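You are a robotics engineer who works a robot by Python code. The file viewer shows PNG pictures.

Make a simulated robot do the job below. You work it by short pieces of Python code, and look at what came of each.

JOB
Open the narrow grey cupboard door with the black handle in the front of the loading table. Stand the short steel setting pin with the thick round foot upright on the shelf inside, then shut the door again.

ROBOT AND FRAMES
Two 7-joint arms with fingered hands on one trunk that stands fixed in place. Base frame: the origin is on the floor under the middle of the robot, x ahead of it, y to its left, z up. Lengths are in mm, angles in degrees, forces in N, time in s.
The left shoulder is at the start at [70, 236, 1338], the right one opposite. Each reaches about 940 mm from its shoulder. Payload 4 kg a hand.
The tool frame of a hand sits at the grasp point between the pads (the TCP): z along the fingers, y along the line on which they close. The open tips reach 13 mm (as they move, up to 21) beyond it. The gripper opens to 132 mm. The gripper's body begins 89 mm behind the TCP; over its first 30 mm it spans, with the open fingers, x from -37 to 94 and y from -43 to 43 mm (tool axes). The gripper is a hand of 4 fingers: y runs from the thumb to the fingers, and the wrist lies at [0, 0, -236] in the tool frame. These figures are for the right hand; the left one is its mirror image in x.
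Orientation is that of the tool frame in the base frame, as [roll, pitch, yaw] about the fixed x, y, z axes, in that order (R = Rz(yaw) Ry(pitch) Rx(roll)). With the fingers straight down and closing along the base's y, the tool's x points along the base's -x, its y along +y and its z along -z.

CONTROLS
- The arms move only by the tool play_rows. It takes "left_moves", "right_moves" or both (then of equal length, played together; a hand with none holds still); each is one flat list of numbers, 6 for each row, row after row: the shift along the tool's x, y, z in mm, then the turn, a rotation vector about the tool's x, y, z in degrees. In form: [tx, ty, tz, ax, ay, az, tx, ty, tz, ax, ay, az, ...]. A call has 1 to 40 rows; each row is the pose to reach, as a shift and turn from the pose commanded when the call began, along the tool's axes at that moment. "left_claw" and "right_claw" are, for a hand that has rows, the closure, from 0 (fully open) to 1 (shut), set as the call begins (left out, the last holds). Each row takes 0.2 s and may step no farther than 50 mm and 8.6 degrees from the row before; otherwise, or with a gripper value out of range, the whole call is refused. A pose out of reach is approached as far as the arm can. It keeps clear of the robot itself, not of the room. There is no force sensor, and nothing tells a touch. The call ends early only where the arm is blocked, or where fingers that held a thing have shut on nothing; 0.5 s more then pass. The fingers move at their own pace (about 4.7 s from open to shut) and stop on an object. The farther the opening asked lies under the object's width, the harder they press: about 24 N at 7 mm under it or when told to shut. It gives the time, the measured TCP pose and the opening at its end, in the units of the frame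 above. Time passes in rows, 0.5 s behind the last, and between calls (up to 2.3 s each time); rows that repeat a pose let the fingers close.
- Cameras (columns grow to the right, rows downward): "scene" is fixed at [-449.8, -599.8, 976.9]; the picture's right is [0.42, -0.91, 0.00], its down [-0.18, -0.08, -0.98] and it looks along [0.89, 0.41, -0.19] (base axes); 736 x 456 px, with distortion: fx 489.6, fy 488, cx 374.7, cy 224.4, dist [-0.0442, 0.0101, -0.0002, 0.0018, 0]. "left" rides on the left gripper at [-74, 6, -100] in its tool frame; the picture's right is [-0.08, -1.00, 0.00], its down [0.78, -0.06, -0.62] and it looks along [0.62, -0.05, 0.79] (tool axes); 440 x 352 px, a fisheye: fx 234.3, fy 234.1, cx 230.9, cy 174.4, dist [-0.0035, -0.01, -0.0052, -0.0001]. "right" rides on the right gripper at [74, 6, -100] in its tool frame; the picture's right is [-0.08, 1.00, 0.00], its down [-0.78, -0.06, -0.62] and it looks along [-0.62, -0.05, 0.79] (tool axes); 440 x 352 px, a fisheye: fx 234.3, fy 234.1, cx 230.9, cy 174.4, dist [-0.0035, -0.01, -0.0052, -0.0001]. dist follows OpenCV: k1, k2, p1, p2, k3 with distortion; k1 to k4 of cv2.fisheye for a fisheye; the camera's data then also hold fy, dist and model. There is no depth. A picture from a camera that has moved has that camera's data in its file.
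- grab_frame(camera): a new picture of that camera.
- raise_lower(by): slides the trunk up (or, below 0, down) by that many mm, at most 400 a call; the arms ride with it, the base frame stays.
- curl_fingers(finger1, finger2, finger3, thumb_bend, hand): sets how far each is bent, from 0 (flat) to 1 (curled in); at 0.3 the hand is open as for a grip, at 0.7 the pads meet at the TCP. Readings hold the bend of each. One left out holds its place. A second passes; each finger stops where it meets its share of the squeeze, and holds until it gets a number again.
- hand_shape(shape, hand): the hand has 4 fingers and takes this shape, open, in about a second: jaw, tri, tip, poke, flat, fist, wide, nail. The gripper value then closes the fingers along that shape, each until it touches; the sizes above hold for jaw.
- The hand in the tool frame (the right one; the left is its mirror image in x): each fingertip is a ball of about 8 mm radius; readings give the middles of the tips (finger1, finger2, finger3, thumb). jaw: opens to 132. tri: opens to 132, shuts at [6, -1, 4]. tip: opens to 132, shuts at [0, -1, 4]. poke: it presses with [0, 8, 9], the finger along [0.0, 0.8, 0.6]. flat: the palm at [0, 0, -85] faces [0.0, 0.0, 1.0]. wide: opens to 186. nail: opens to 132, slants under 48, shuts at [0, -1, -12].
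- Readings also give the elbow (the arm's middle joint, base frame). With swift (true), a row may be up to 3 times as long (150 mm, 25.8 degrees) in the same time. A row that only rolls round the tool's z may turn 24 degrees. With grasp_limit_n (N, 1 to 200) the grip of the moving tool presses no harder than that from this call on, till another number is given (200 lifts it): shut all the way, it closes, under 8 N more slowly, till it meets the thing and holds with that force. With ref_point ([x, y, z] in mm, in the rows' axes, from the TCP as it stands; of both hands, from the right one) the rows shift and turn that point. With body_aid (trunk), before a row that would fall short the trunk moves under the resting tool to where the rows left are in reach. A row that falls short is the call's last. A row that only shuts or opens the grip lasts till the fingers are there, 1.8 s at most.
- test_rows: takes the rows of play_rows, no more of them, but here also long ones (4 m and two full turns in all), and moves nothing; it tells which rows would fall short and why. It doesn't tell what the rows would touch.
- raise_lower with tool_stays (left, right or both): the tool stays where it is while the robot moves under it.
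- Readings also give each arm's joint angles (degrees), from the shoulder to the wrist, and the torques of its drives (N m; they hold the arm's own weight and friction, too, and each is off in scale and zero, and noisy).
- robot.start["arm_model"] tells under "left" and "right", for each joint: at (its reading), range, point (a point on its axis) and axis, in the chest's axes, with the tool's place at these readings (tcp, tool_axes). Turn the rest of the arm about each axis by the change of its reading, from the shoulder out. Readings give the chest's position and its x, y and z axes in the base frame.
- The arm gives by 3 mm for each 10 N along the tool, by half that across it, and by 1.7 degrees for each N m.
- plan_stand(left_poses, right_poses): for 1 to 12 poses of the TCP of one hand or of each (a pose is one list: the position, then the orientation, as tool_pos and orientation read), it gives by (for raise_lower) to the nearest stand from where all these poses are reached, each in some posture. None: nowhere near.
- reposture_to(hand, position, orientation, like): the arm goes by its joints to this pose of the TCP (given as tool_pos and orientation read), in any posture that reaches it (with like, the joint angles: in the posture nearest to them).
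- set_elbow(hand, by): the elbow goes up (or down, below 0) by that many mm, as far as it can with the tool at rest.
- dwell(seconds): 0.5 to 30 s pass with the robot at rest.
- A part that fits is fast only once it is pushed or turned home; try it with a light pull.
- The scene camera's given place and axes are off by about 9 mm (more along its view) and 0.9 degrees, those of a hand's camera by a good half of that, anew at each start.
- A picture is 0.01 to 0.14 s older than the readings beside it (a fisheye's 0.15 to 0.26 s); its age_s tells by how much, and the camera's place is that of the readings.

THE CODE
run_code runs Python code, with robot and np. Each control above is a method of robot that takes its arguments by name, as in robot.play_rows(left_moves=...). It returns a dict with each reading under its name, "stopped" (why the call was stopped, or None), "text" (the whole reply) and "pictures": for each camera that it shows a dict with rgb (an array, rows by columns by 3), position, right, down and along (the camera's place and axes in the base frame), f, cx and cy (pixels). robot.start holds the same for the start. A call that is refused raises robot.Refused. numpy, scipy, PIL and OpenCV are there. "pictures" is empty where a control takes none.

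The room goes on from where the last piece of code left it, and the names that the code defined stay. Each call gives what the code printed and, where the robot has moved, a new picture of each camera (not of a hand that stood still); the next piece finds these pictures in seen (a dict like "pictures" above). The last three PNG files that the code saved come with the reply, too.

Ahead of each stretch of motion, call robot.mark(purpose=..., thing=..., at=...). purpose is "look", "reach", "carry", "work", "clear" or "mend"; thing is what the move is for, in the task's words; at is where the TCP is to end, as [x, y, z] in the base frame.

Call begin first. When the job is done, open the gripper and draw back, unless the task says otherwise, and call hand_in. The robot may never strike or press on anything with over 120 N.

Request:
begin()

```text
The code runs in /workdir/runs/start0.
time_s: 0.0
left_tool_pos: [557.8, -61.7, 1137.6]
left_orientation: [180.0, 0.0, -179.9]
left_gripper_width: 131.7
left_shape: jaw
left_bend: [0.3, 0.3, 0.3, 0.3]
left_fingertips: [[-22.8, 74.2, 4.8], [0.3, 74.5, 5.0], [23.4, 74.8, 4.7], [0.1, -75.0, 4.0]]
left_joint angles: [112.1, -4.0, -104.0, 68.7, -83.7, 26.0, -108.5]
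left_joint torques: [21.94, 3.01, 4.04, -1.93, -0.08, -0.5, 0.12]
left_elbow: [392.4, 182.7, 1458.4]
right_tool_pos: [285.3, -393.1, 954.2]
right_orientation: [-179.9, 0.0, -179.9]
right_gripper_width: 131.9
right_shape: jaw
right_bend: [0.3, 0.3, 0.3, 0.3]
right_fingertips: [[23.1, 74.3, 5.0], [0.4, 73.8, 4.1], [-23.3, 74.4, 5.4], [-0.4, -74.3, 4.2]]
right_joint angles: [-38.8, 84.5, 25.3, 138.4, -84.1, -13.1, 44.8]
right_joint torques: [4.98, 10.26, 7.68, 1.04, 0.1, 0.07, -0.01]
right_elbow: [81.4, -579.6, 1304.1]
trunk travel left (down, up): [-817.0, 123.0]
chest position: [3.4, -3.0, 1337.4]
chest axes: [[1.0, 0.0, -0.0029], [0.0, 1.0, 0.002], [0.0029, -0.002, 1.0]]
at 0 s; pictures: scene, right, left
```

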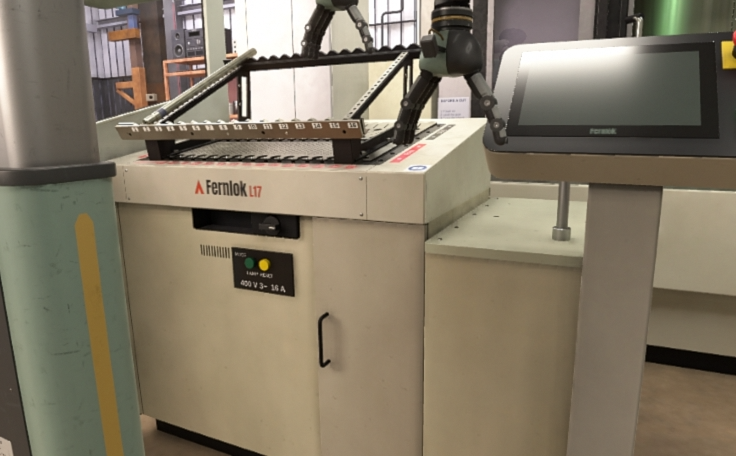

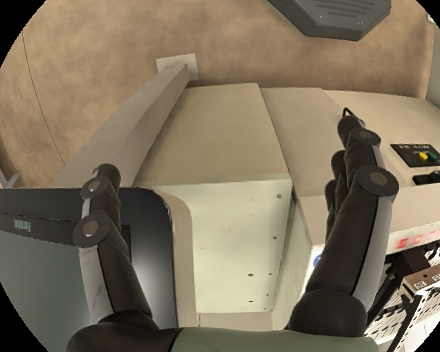

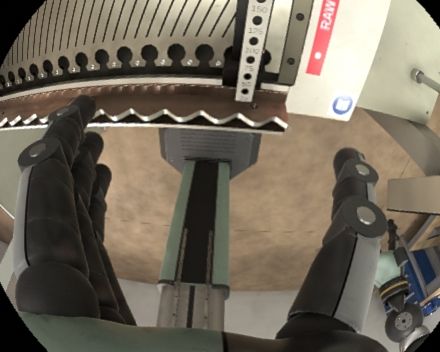

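```python
import cv2, json
from PIL import Image
S=robot.start
print(S.keys())
for k,p in S['pictures'].items():
    print(k,{a:b for a,b in p.items() if a!='rgb'})
print(json.dumps(S['arm_model']))
def save(p,name,box=None,s=2):
    im=p['rgb'] if isinstance(p,dict) else p
    if box: im=im[box[1]:box[3],box[0]:box[2]]
    im=cv2.resize(np.ascontiguousarray(im),None,fx=s,fy=s,interpolation=cv2.INTER_CUBIC)
    Image.fromarray(im).save(name)
save(S['pictures']['scene'],'a.png',s=2)
save(S['pictures']['right'],'b.png',s=3)
save(S['pictures']['left'],'c.png',s=3)
```

```text
dict_keys(['stopped', 'text', 'time_s', 'left_tool_pos', 'left_orientation', 'left_gripper_width', 'left_shape', 'left_bend', 'left_fingertips', 'left_joint angles', 'left_joint torques', 'left_elbow', 'right_tool_pos', 'right_orientation', 'right_gripper_width', 'right_shape', 'right_bend', 'right_fingertips', 'right_joint angles', 'right_joint torques', 'right_elbow', 'trunk travel left (down, up)', 'chest position', 'chest axes', 'pictures', 'arm_model'])
scene {'position': array([-449.8, -599.8,  976.9]), 'right': array([ 0.4155, -0.9096,  0.    ]), 'down': array([-0.1756, -0.0802, -0.9812]), 'along': array([ 0.8925,  0.4077, -0.1931]), 'f': 489.6, 'cx': 374.7, 'cy': 224.4, 'fy': 488.0, 'dist': array([-0.0442,  0.0101, -0.0002,  0.0018,  0.    ]), 'model': 'radial', 'age_s': 0.031}
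right {'position': array([ 211.8, -387.3, 1054.7]), 'right': array([ 0.076 ,  0.9971, -0.0014]), 'down': array([ 0.7852, -0.059 ,  0.6165]), 'along': array([ 0.6145, -0.048 , -0.7874]), 'f': 234.3, 'cx': 230.9, 'cy': 174.4, 'fy': 234.1, 'dist': array([-0.0035, -0.01  , -0.0052, -0.0001]), 'model': 'fisheye', 'age_s': 0.209}
left {'position': array([ 630.7,  -56.4, 1238.4]), 'right': array([ 7.73e-02, -9.97e-01,  3.00e-04]), 'down': array([-0.785 , -0.0606,  0.6165]), 'along': array([-0.6146, -0.0479, -0.7873]), 'f': 234.3, 'cx': 230.9, 'cy': 174.4, 'fy': 234.1, 'dist': array([-0.0035, -0.01  , -0.0052, -0.0001]), 'model': 'fisheye', 'age_s': 0.204}
{"left": {"at": [112.05, -4.03, -104.05, 68.69, -83.66, 26.01, -108.55], "range": [[-66.0, 170.0], [-23.0, 147.0], [-147.0, 147.0], [2.0, 144.0], [-84.0, 84.0], [-115.0, 115.0], [-172.0, 172.0]], "point": [[66.1, 165.0, 0.1], [66.1, 238.2, 0.0], [162.4, 231.0, 39.3], [387.8, 183.7, 123.3], [516.0, -67.0, 110.7], [549.0, -56.3, 40.3], [549.3, -56.5, -14.7]], "axis": [[0.0, -1.0, 0.002], [-0.3781, 0.0019, 0.9257], [-0.9235, 0.0694, -0.3773], [0.3826, 0.2403, -0.8921], [-0.8499, -0.2872, -0.4418], [-0.3179, 0.9481, -0.0048], [-0.0051, 0.0033, 1.0]], "slides": [false, false, false, false, false, false, false], "tcp": [550.2, -57.1, -196.0], "tool_axes": [[-1.0, 0.0001, -0.0051], [0.0002, 1.0, -0.0033], [0.0051, -0.0033, -1.0]]}, "right": {"at": [-38.75, 84.48, 25.29, 138.42, -84.12, -13.14, 44.78], "range": [[-66.0, 170.0], [-23.0, 147.0], [-147.0, 147.0], [2.0, 144.0], [-84.0, 84.0], [-115.0, 115.0], [-172.0, 172.0]], "point": [[66.1, -159.5, 0.8], [66.1, -232.8, 0.9], [59.9, -336.5, -6.7], [75.8, -579.9, -31.7], [290.7, -400.7, -66.4], [278.5, -388.3, -142.9], [278.7, -388.5, -197.9]], "axis": [[0.0, -1.0, 0.002], [-0.7817, 0.0013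, 0.6237], [-0.06, -0.9955, -0.0732], [0.2274, -0.085, 0.9701], [0.6872, -0.6918, -0.2217], [0.7096, 0.7046, 0.0011], [0.0048, -0.0034, -1.0]], "slides": [false, false, false, false, false, false, false], "tcp": [279.6, -389.1, -379.3], "tool_axes": [[-1.0, -0.0002, -0.0048], [-0.0001, 1.0, -0.0034], [0.0048, -0.0034, -1.0]]}}
at 0 s; pictures: a.png, b.png, c.png
```

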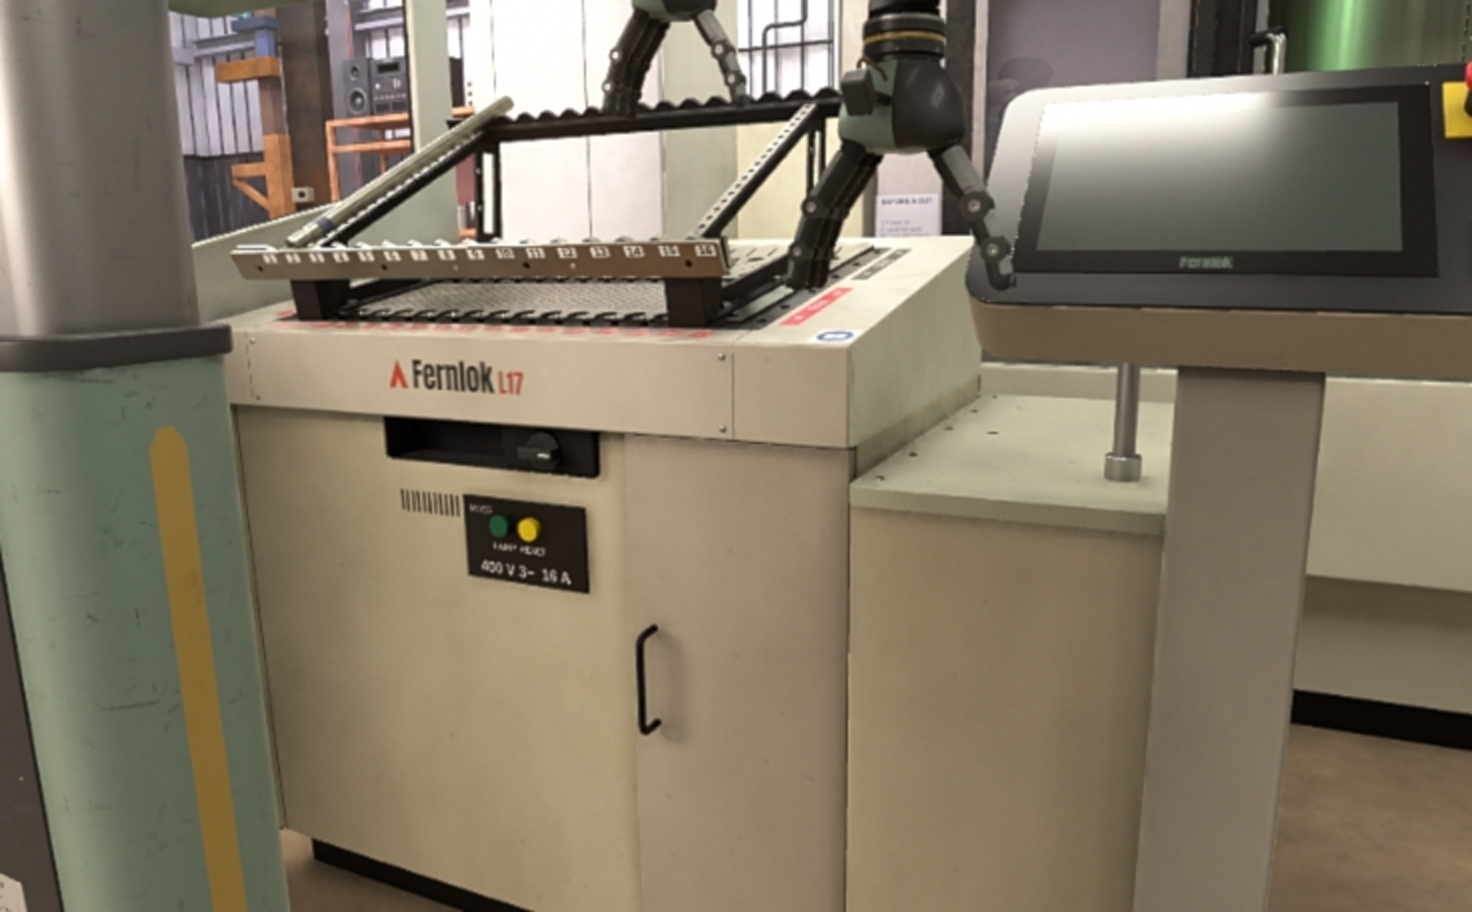

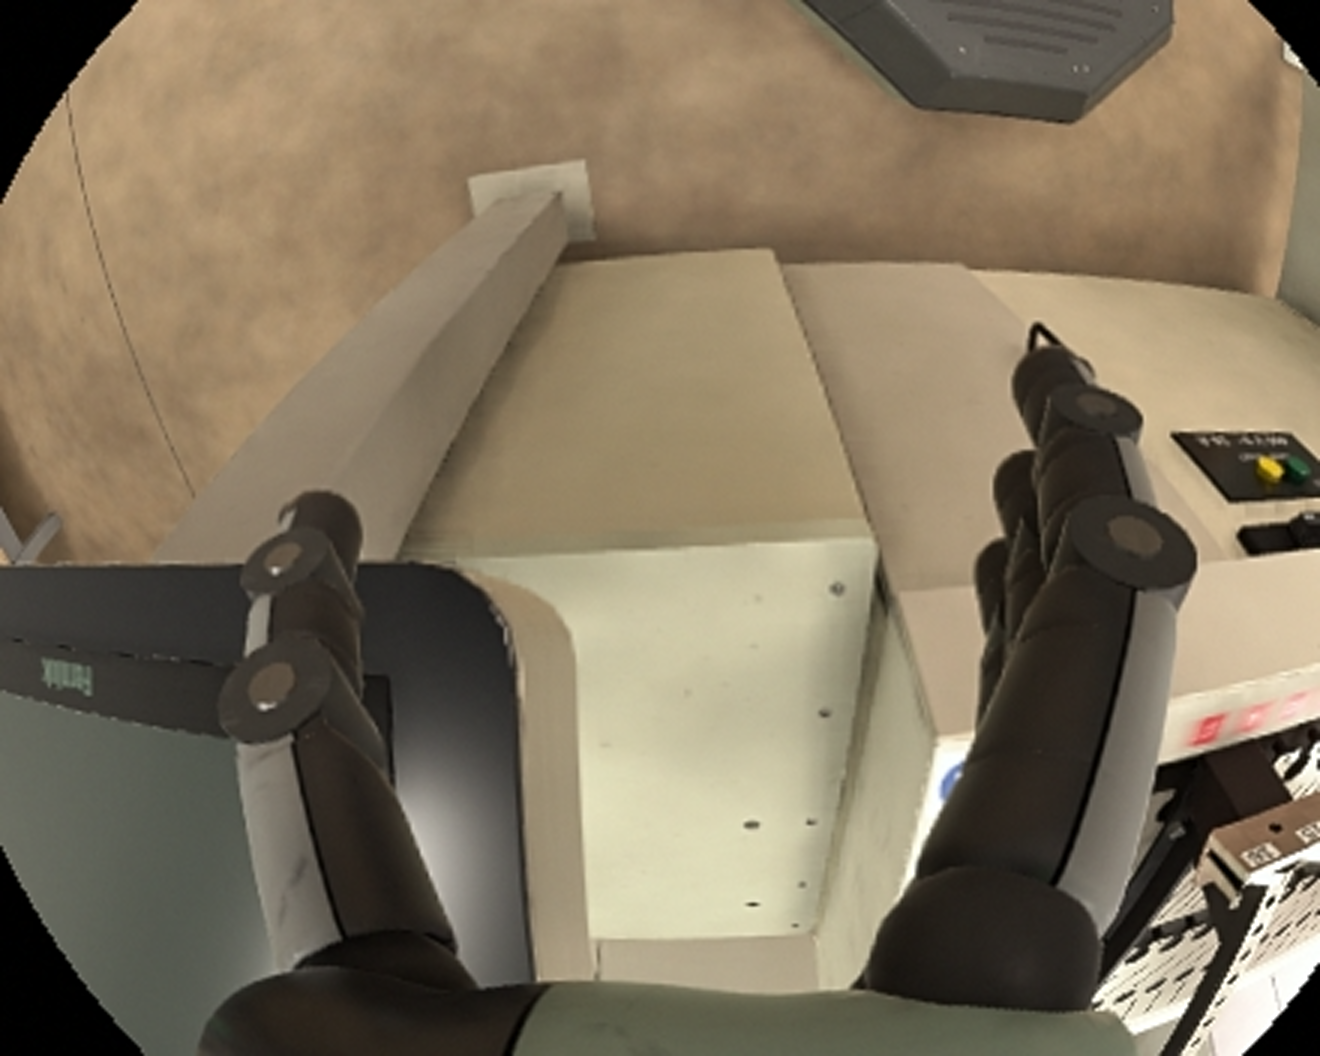

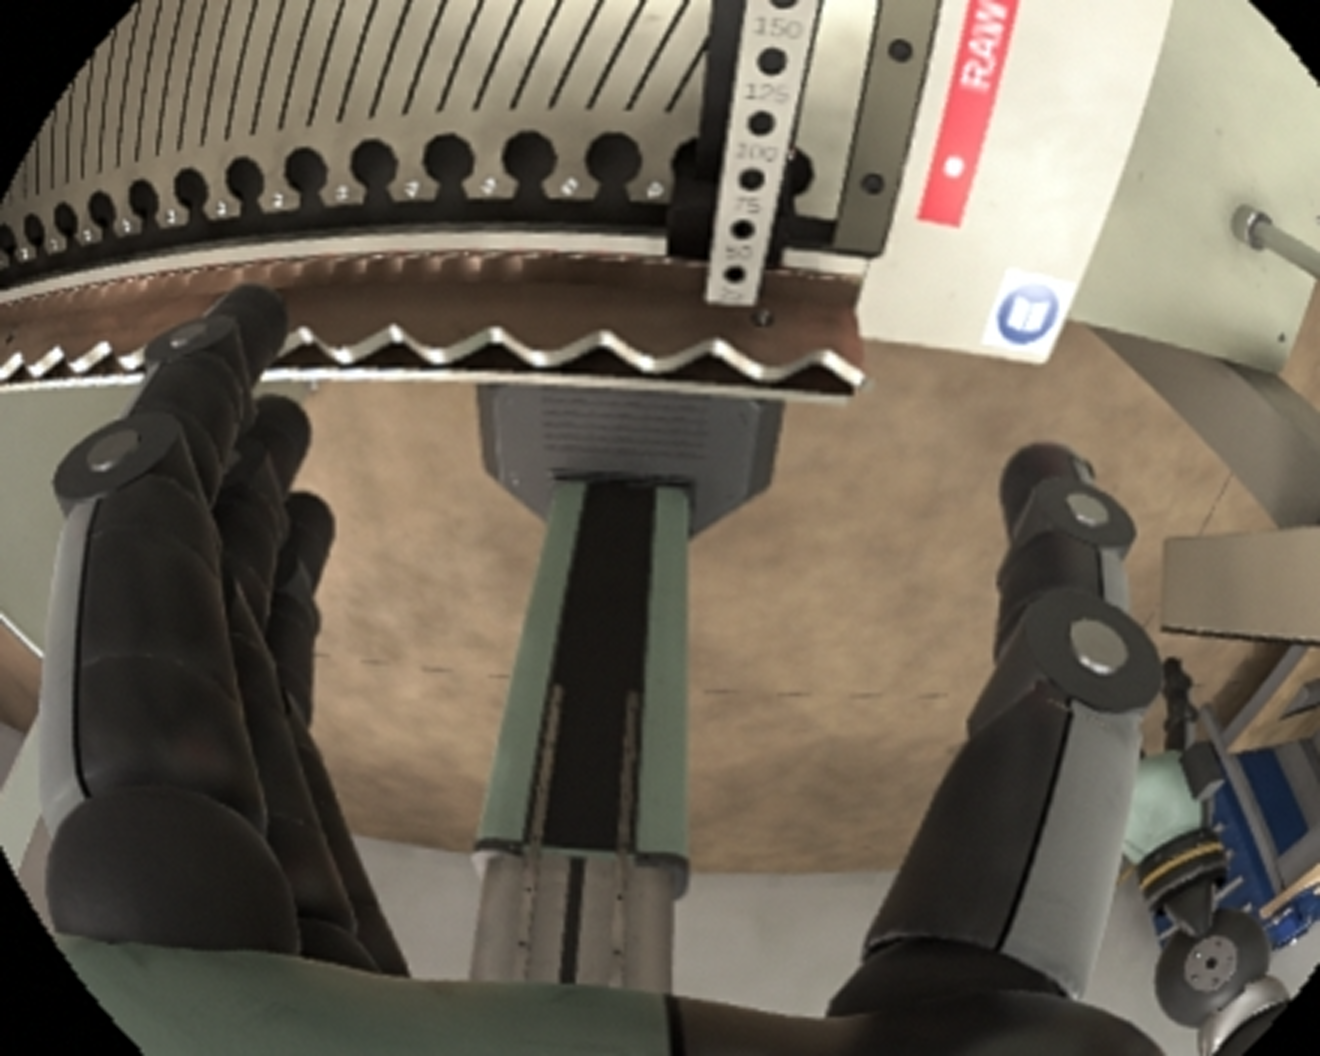

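```python
from scipy.spatial.transform import Rotation as Rot
np.set_printoptions(precision=1,suppress=True,linewidth=160)
def KD(p):
    return np.array([[p['f'],0,p['cx']],[0,p['fy'],p['cy']],[0,0,1.]]),np.array(p['dist'],float)
def ray(p,u,v):
    K,D=KD(p); pt=np.array([[[u,v]]],float)
    if p['model']=='fisheye':
        x=(u-p['cx'])/p['f']; y=(v-p['cy'])/p['fy']; td=np.hypot(x,y); t=td
        for i in range(30):
            t=td/(1+D[0]*t**2+D[1]*t**4+D[2]*t**6+D[3]*t**8)
        c=np.array([x/td*np.sin(t),y/td*np.sin(t),np.cos(t)])
    else:
        x,y=cv2.undistortPoints(pt,K,D)[0,0]; c=np.array([x,y,1.])
    d=c[0]*np.array(p['right'])+c[1]*np.array(p['down'])+c[2]*np.array(p['along'])
    return np.array(p['position'],float),d/np.linalg.norm(d)
def proj(p,X):
    K,D=KD(p); X=np.atleast_2d(np.array(X,float))-p['position']
    c=np.stack([X@p['right'],X@p['down'],X@p['along']],1)
    if p['model']=='fisheye':
        r=np.hypot(c[:,0],c[:,1]); t=np.arctan2(r,c[:,2]); td=t*(1+D[0]*t**2+D[1]*t**4+D[2]*t**6+D[3]*t**8)
        return np.stack([p['cx']+p['f']*td*c[:,0]/r,p['cy']+p['fy']*td*c[:,1]/r],1)
    return cv2.projectPoints(c,np.zeros(3),np.zeros(3),K,D)[0][:,0]
def tri(*obs):
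    A=np.zeros((3,3));b=np.zeros(3);rs=[ray(*o) for o in obs]
    for o,d in rs:
        M=np.eye(3)-np.outer(d,d);A+=M;b+=M@o
    X=np.linalg.solve(A,b)
    return X,[round(float(np.linalg.norm(np.cross(X-o,d))),1) for o,d in rs]
def hit(p,u,v,ax,val):
    o,d=ray(p,u,v); return o+d*(val-o[ax])/d[ax]
P0=S['pictures']; sc,r0,l0=P0['scene'],P0['right'],P0['left']
def U(u,v,s,box=(0,0)): return ((u+.5)/s-.5+box[0],(v+.5)/s-.5+box[1])
print('foot',tri((sc,*U(1123,467,2)),(l0,*U(1251,226,3))))
print('table top corner',tri((sc,*U(849,347,2)),(l0,*U(1047,362,3)),(r0,*U(937,738,3))))
print('low table corner',tri((sc,*U(851,486,2)),(r0,*U(873,540,3))))
print('screw',tri((sc,*U(880,478,2)),(r0,*U(838,588,3))))
print('screw2',tri((sc,*U(913,454,2)),(r0,*U(825,713,3))))
print('screw3',tri((sc,*U(992,432,2)),(r0,*U(751,825,3))))
print('yellow',tri((sc,*U(528,529,2)),(r0,*U(1270,468,3))))
print('door top right',tri((sc,*U(851,450,2)),(r0,*U(893,590,3))))
print('handle bottom',tri((sc,*U(644,731,2)),(r0,*U(1037,325,3))))
print('blue',tri((sc,*U(835,336,2)),(l0,*U(1027,314,3))))
save(sc,'a.png',(400,120,700,300),5)
save(sc,'b.png',(270,200,450,456),4)
save(l0,'c.png',(340,20,440,220),6)
```

```text
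foot (array([ 611.4, -536.6,  759. ]), [6.0, 6.0])
table top corner (array([ 488.8, -285.7,  880.3]), [9.2, 4.5, 9.6])
low table corner (array([ 466.5, -299.1,  750.5]), [5.6, 5.6])
screw (array([ 498.6, -318.9,  754.4]), [5.2, 5.2])
screw2 (array([ 617. , -320.9,  758.6]), [5.0, 5.0])
screw3 (array([ 774.3, -377.5,  763.2]), [3.5, 3.5])
yellow (array([513.8, 139.1, 635.8]), [9.2, 9.2])
door top right (array([ 473.3, -295.1,  785.9]), [4.7, 4.7])
handle bottom (array([470.1, -48.5, 424.4]), [6.5, 6.5])
blue (array([ 524.2, -251.2,  895. ]), [1.8, 1.8])
at 0 s; pictures: a.png, b.png, c.png
```

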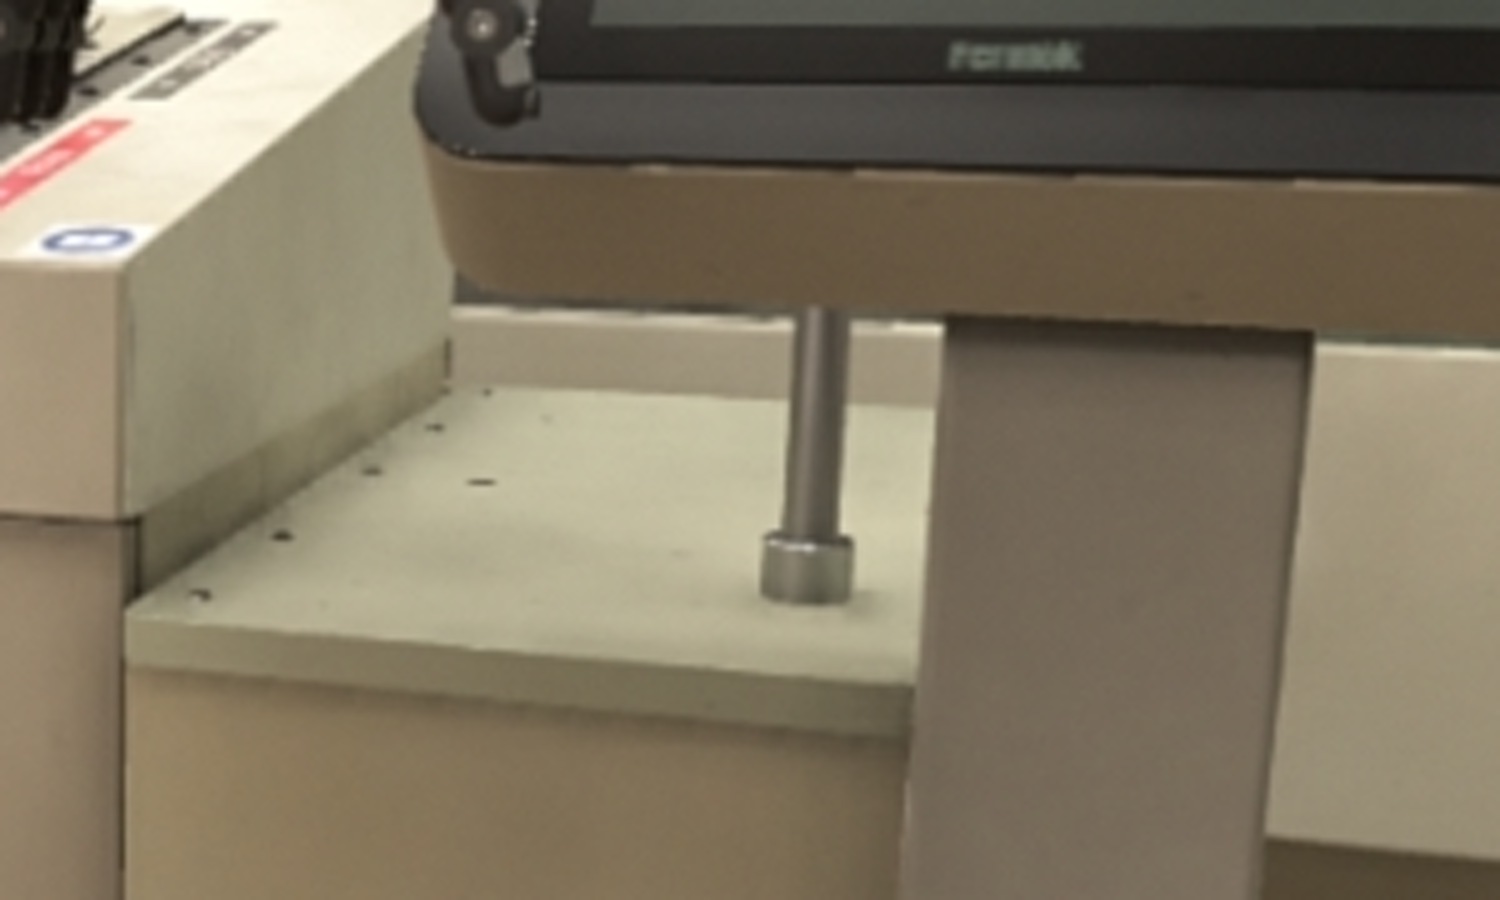

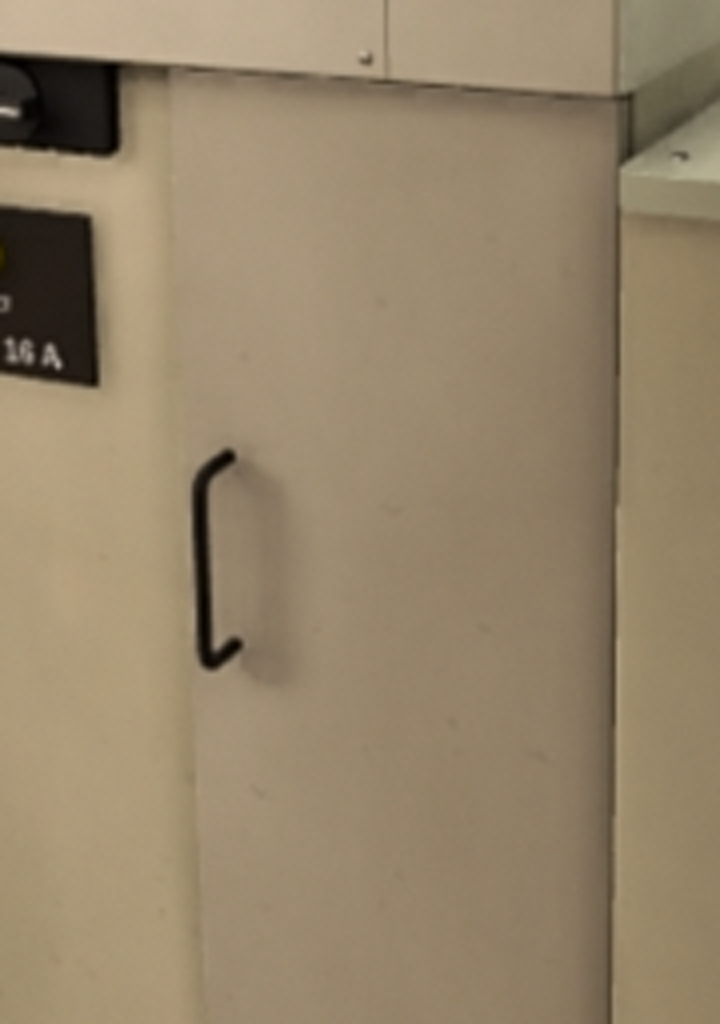

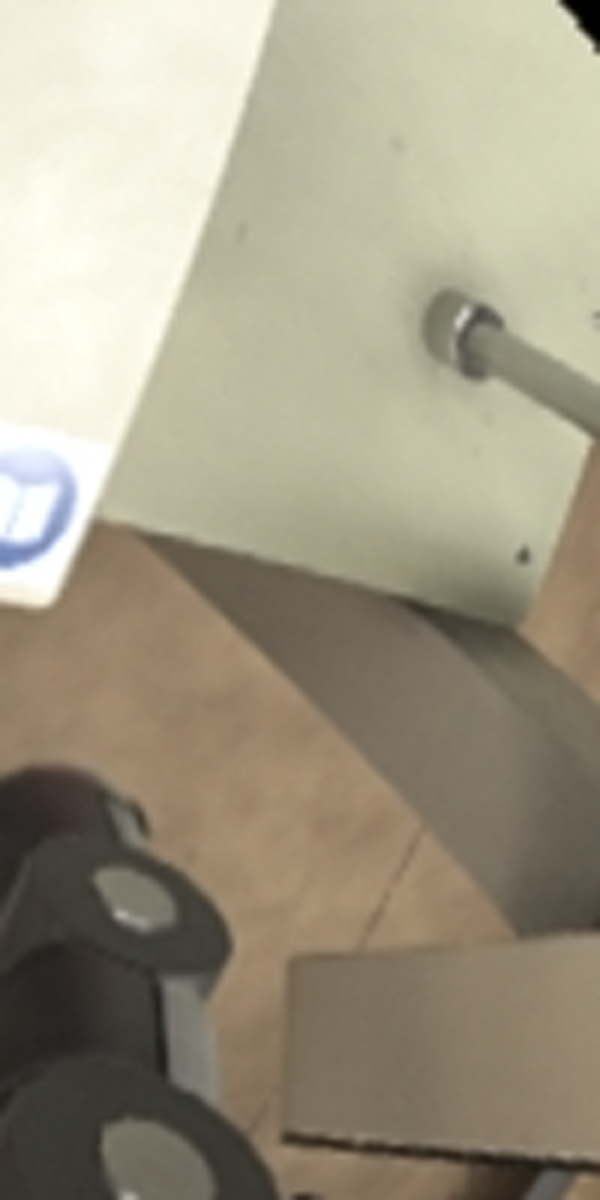

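```python
print('logo',tri((sc,*U(1206,263,2)),(r0,*U(68,678,3))))
print('bezel LL',tri((sc,*U(1013,270,2)),(r0,*U(388,675,3))))
for n,(u,v) in dict(a=(468,178),b=(584,160),c=(594,238),post1=(498,200),post2=(560,192),post3=(568,240),lowL=(772,249),lowR=(560,263),base1=(915,108),base2=(1075,122),base3=(1172,42)).items():
    print(n,hit(r0,*U(u,v,3),2,0))
for n,(u,v) in dict(c=(873,540),e=(470,558),far=(815,935),far2=(600,940)).items():
    print(n,hit(r0,*U(u,v,3),2,750))
for n,(u,v) in dict(c=(100,520),e=(518,627),f=(592,440)).items():
    print(n,hit(l0,*U(u,v,6,(340,20)),2,750))
for h in ('left','right'):
    R=Rot.from_euler('xyz',S[h+'_orientation'],degrees=True).as_matrix()
    T=np.array(S[h+'_fingertips'])@R.T+S[h+'_tool_pos']
    print(h,proj(sc,T)*2+.5)
    if h=='right': print(proj(l0,T)*3+1)
save(sc,'a.png',(290,0,540,170),6)
save(r0,'b.png',(0,150,240,352),6)
save(sc,'c.png',(100,30,300,170),6)
```

```text
logo (array([ 330.3, -600.3,  968.9]), [5.6, 5.6])
bezel LL (array([ 320.8, -465.6,  965.5]), [3.3, 3.3])
a [ 348.1 -740.4    0. ]
b [ 348.2 -560.     0. ]
c [ 472.7 -560.6    0. ]
post1 [ 391.3 -699.4    0. ]
post2 [ 393.2 -602.3    0. ]
post3 [ 471.1 -600.9    0. ]
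lowL [ 512.2 -292.     0. ]
lowR [ 506.9 -618.9    0. ]
base1 [288.8 -70.6   0. ]
base2 [285.4 201.2   0. ]
base3 [107.1 392.8   0. ]
c [ 468.8 -304.3  750. ]
e [ 465.1 -540.4  750. ]
far [1157.8 -297.2  750. ]
far2 [1152.9 -586.6  750. ]
c [ 481.1 -371.5  750. ]
e [ 482.6 -646.8  750. ]
f [ 589.5 -652.8  750. ]
left [[639.9 123. ]
 [629.4 120.7]
 [618.5 118. ]
 [747.8 111.6]]
right [[ 802.1  294.1]
 [ 813.1  292. ]
 [ 822.8  292.7]
 [1002.7  294.9]]
[[1012.2  697.5]
 [1025.1  678.5]
 [1036.7  655. ]
 [1173.7  671.8]]
at 0 s; pictures: a.png, b.png, c.png
```

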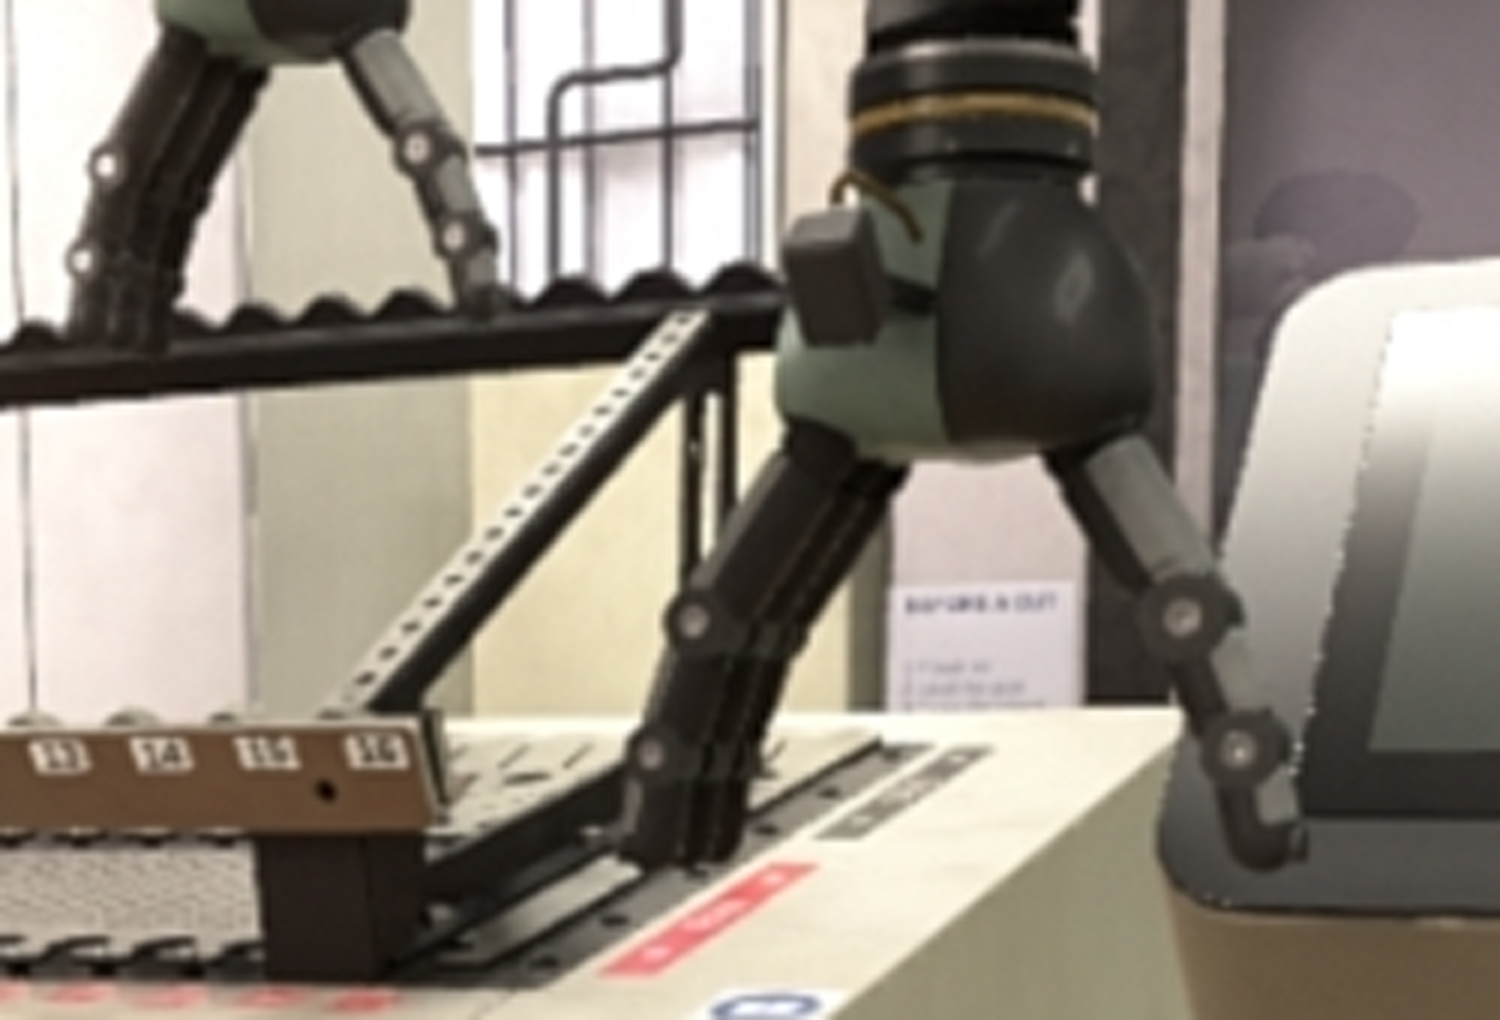

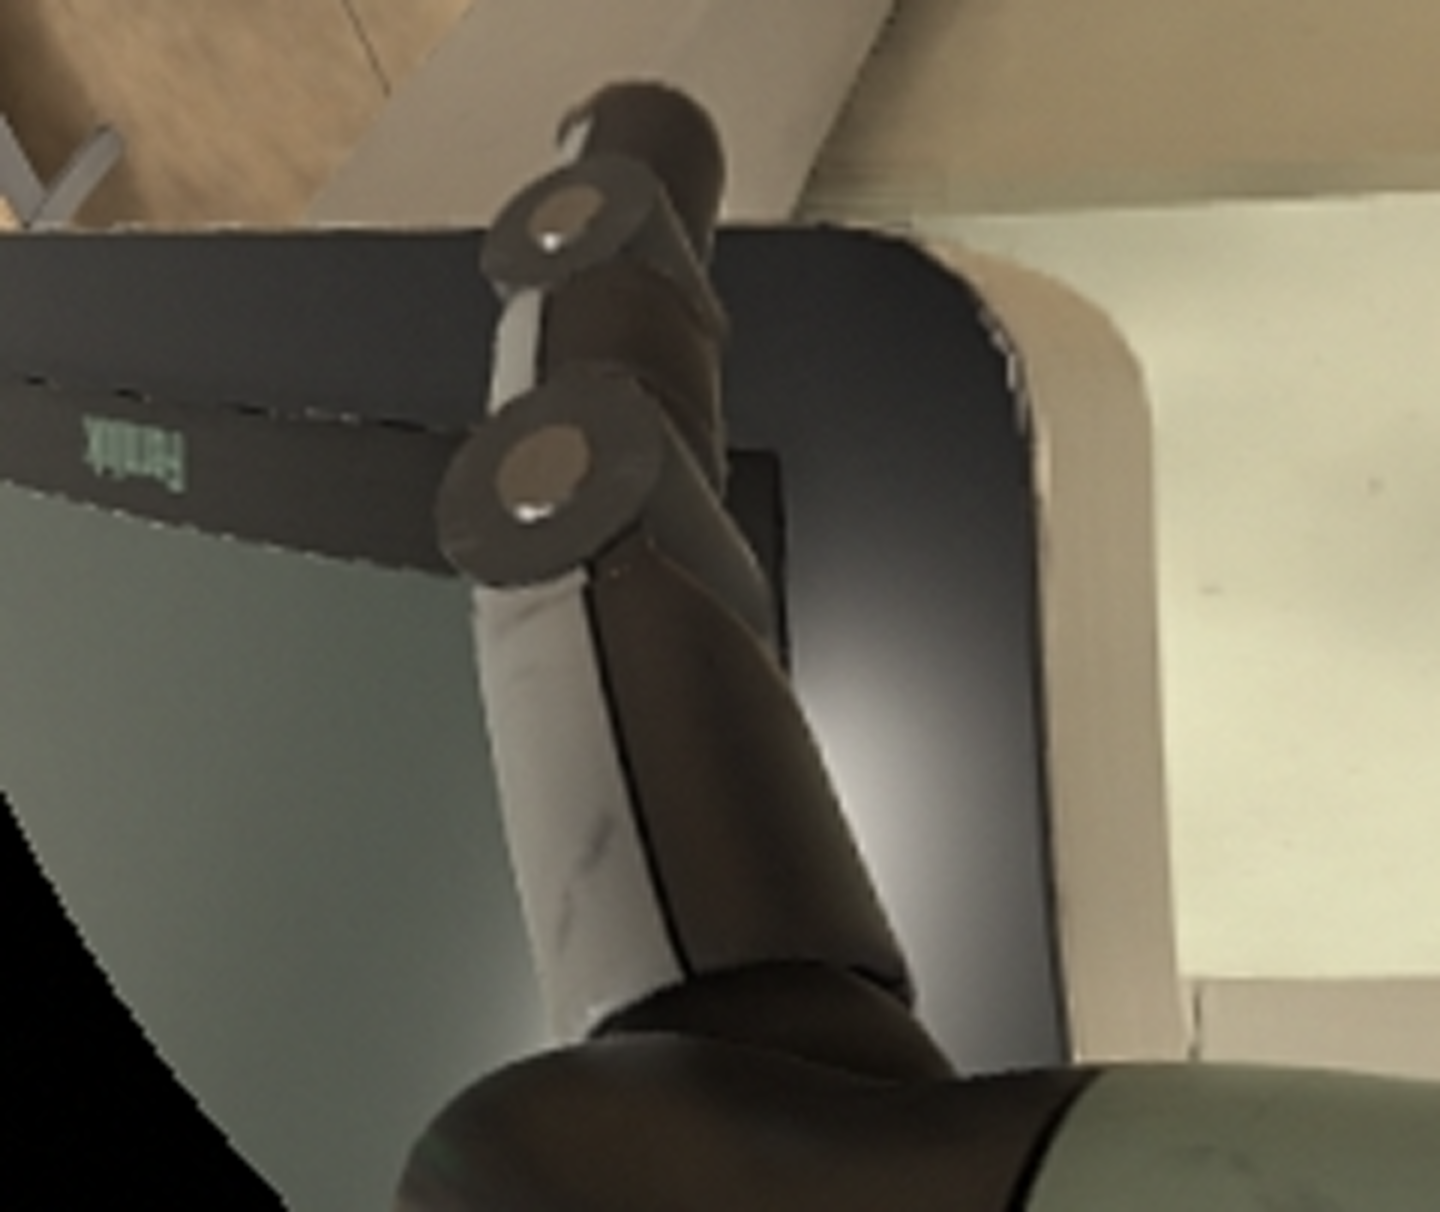

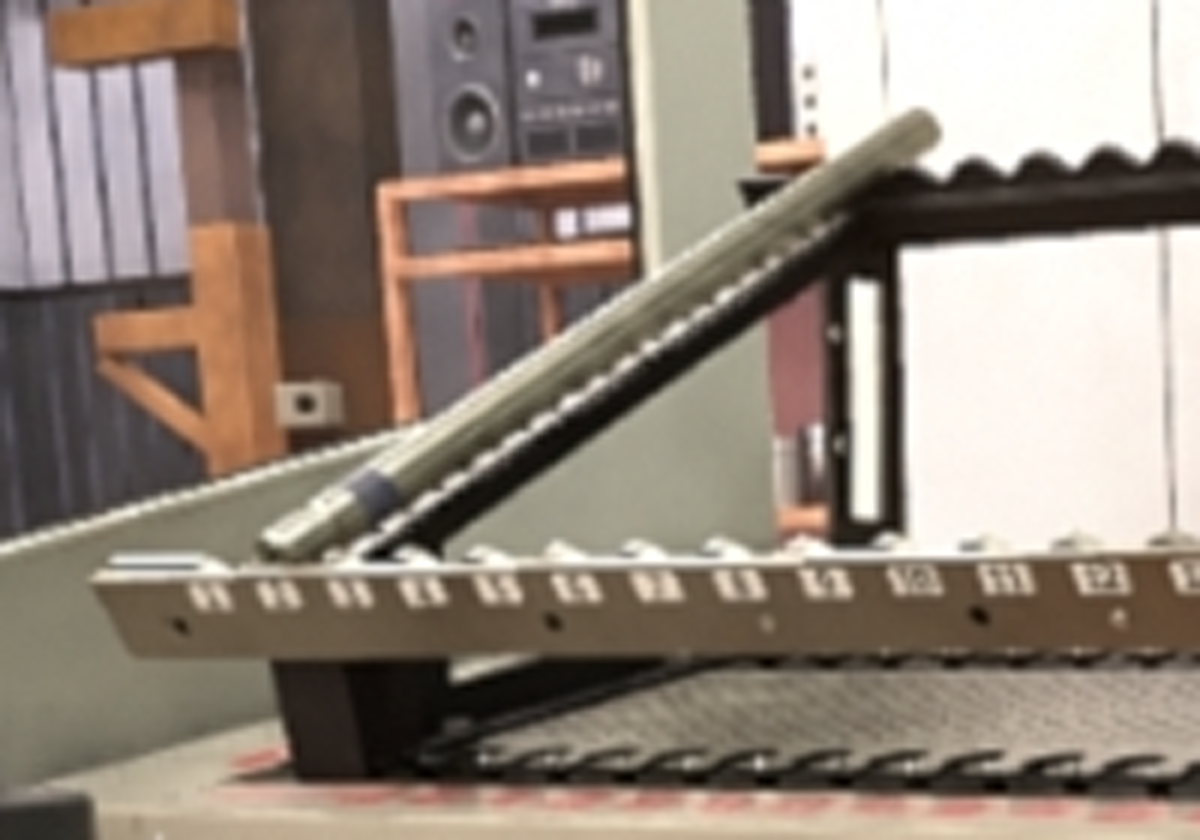

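```python
def avg(cam,n=4):
    ps=[robot.grab_frame(camera=cam)['pictures'][cam] for i in range(n)]
    p=dict(ps[-1]); p['rgb']=np.mean([q['rgb'].astype(float) for q in ps],0).round().astype(np.uint8); p['cam']=cam
    return p
sc=avg('scene');r0=avg('right');l0=avg('left')
print(r0['position'],l0['position'])
save(r0,'a.png',(240,60,440,260),7)
save(r0,'b.png',(240,200,440,352),7)
save(sc,'c.png',(170,150,450,310),5)
print(proj(r0,np.array(S['right_fingertips'])@Rot.from_euler('xyz',S['right_orientation'],degrees=True).as_matrix().T+S['right_tool_pos']))
t=robot.test_rows(right_moves=[0,100,0,0,0,0]);print(t)
```

```text
[ 211.8 -387.3 1054.7] [ 630.7  -56.4 1238.4]
[[363.6 119.9]
 [355.7 155.3]
 [347.4 184.3]
 [111.  171.8]]
{'stopped': None, 'text': 'right hand would fall short: row 1 (row 1: joint 1, 4 at its end (1 is at the shoulder); short by 31.0 mm and 0.0 degrees; the last pose is in reach with the trunk moved by 50.0 mm; with body_aid the robot looks for a place from which the rows are in reach)\nright fingertips at the last pose, as now bent (base frame): [[261.0, -218.0, 951.0], [284.0, -218.0, 951.0], [307.0, -218.0, 951.0], [284.0, -367.0, 952.0]]', 'right hand would fall short': 'row 1 (row 1: joint 1, 4 at its end (1 is at the shoulder); short by 31.0 mm and 0.0 degrees; the last pose is in reach with the trunk moved by 50.0 mm; with body_aid the robot looks for a place from which the rows are in reach)', 'right fingertips at the last pose, as now bent (base frame)': [[261.0, -218.0, 951.0], [284.0, -218.0, 951.0], [307.0, -218.0, 951.0], [284.0, -367.0, 952.0]], 'pictures': {}}
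at 0 s; pictures: scene, a.png, b.png, c.png
```

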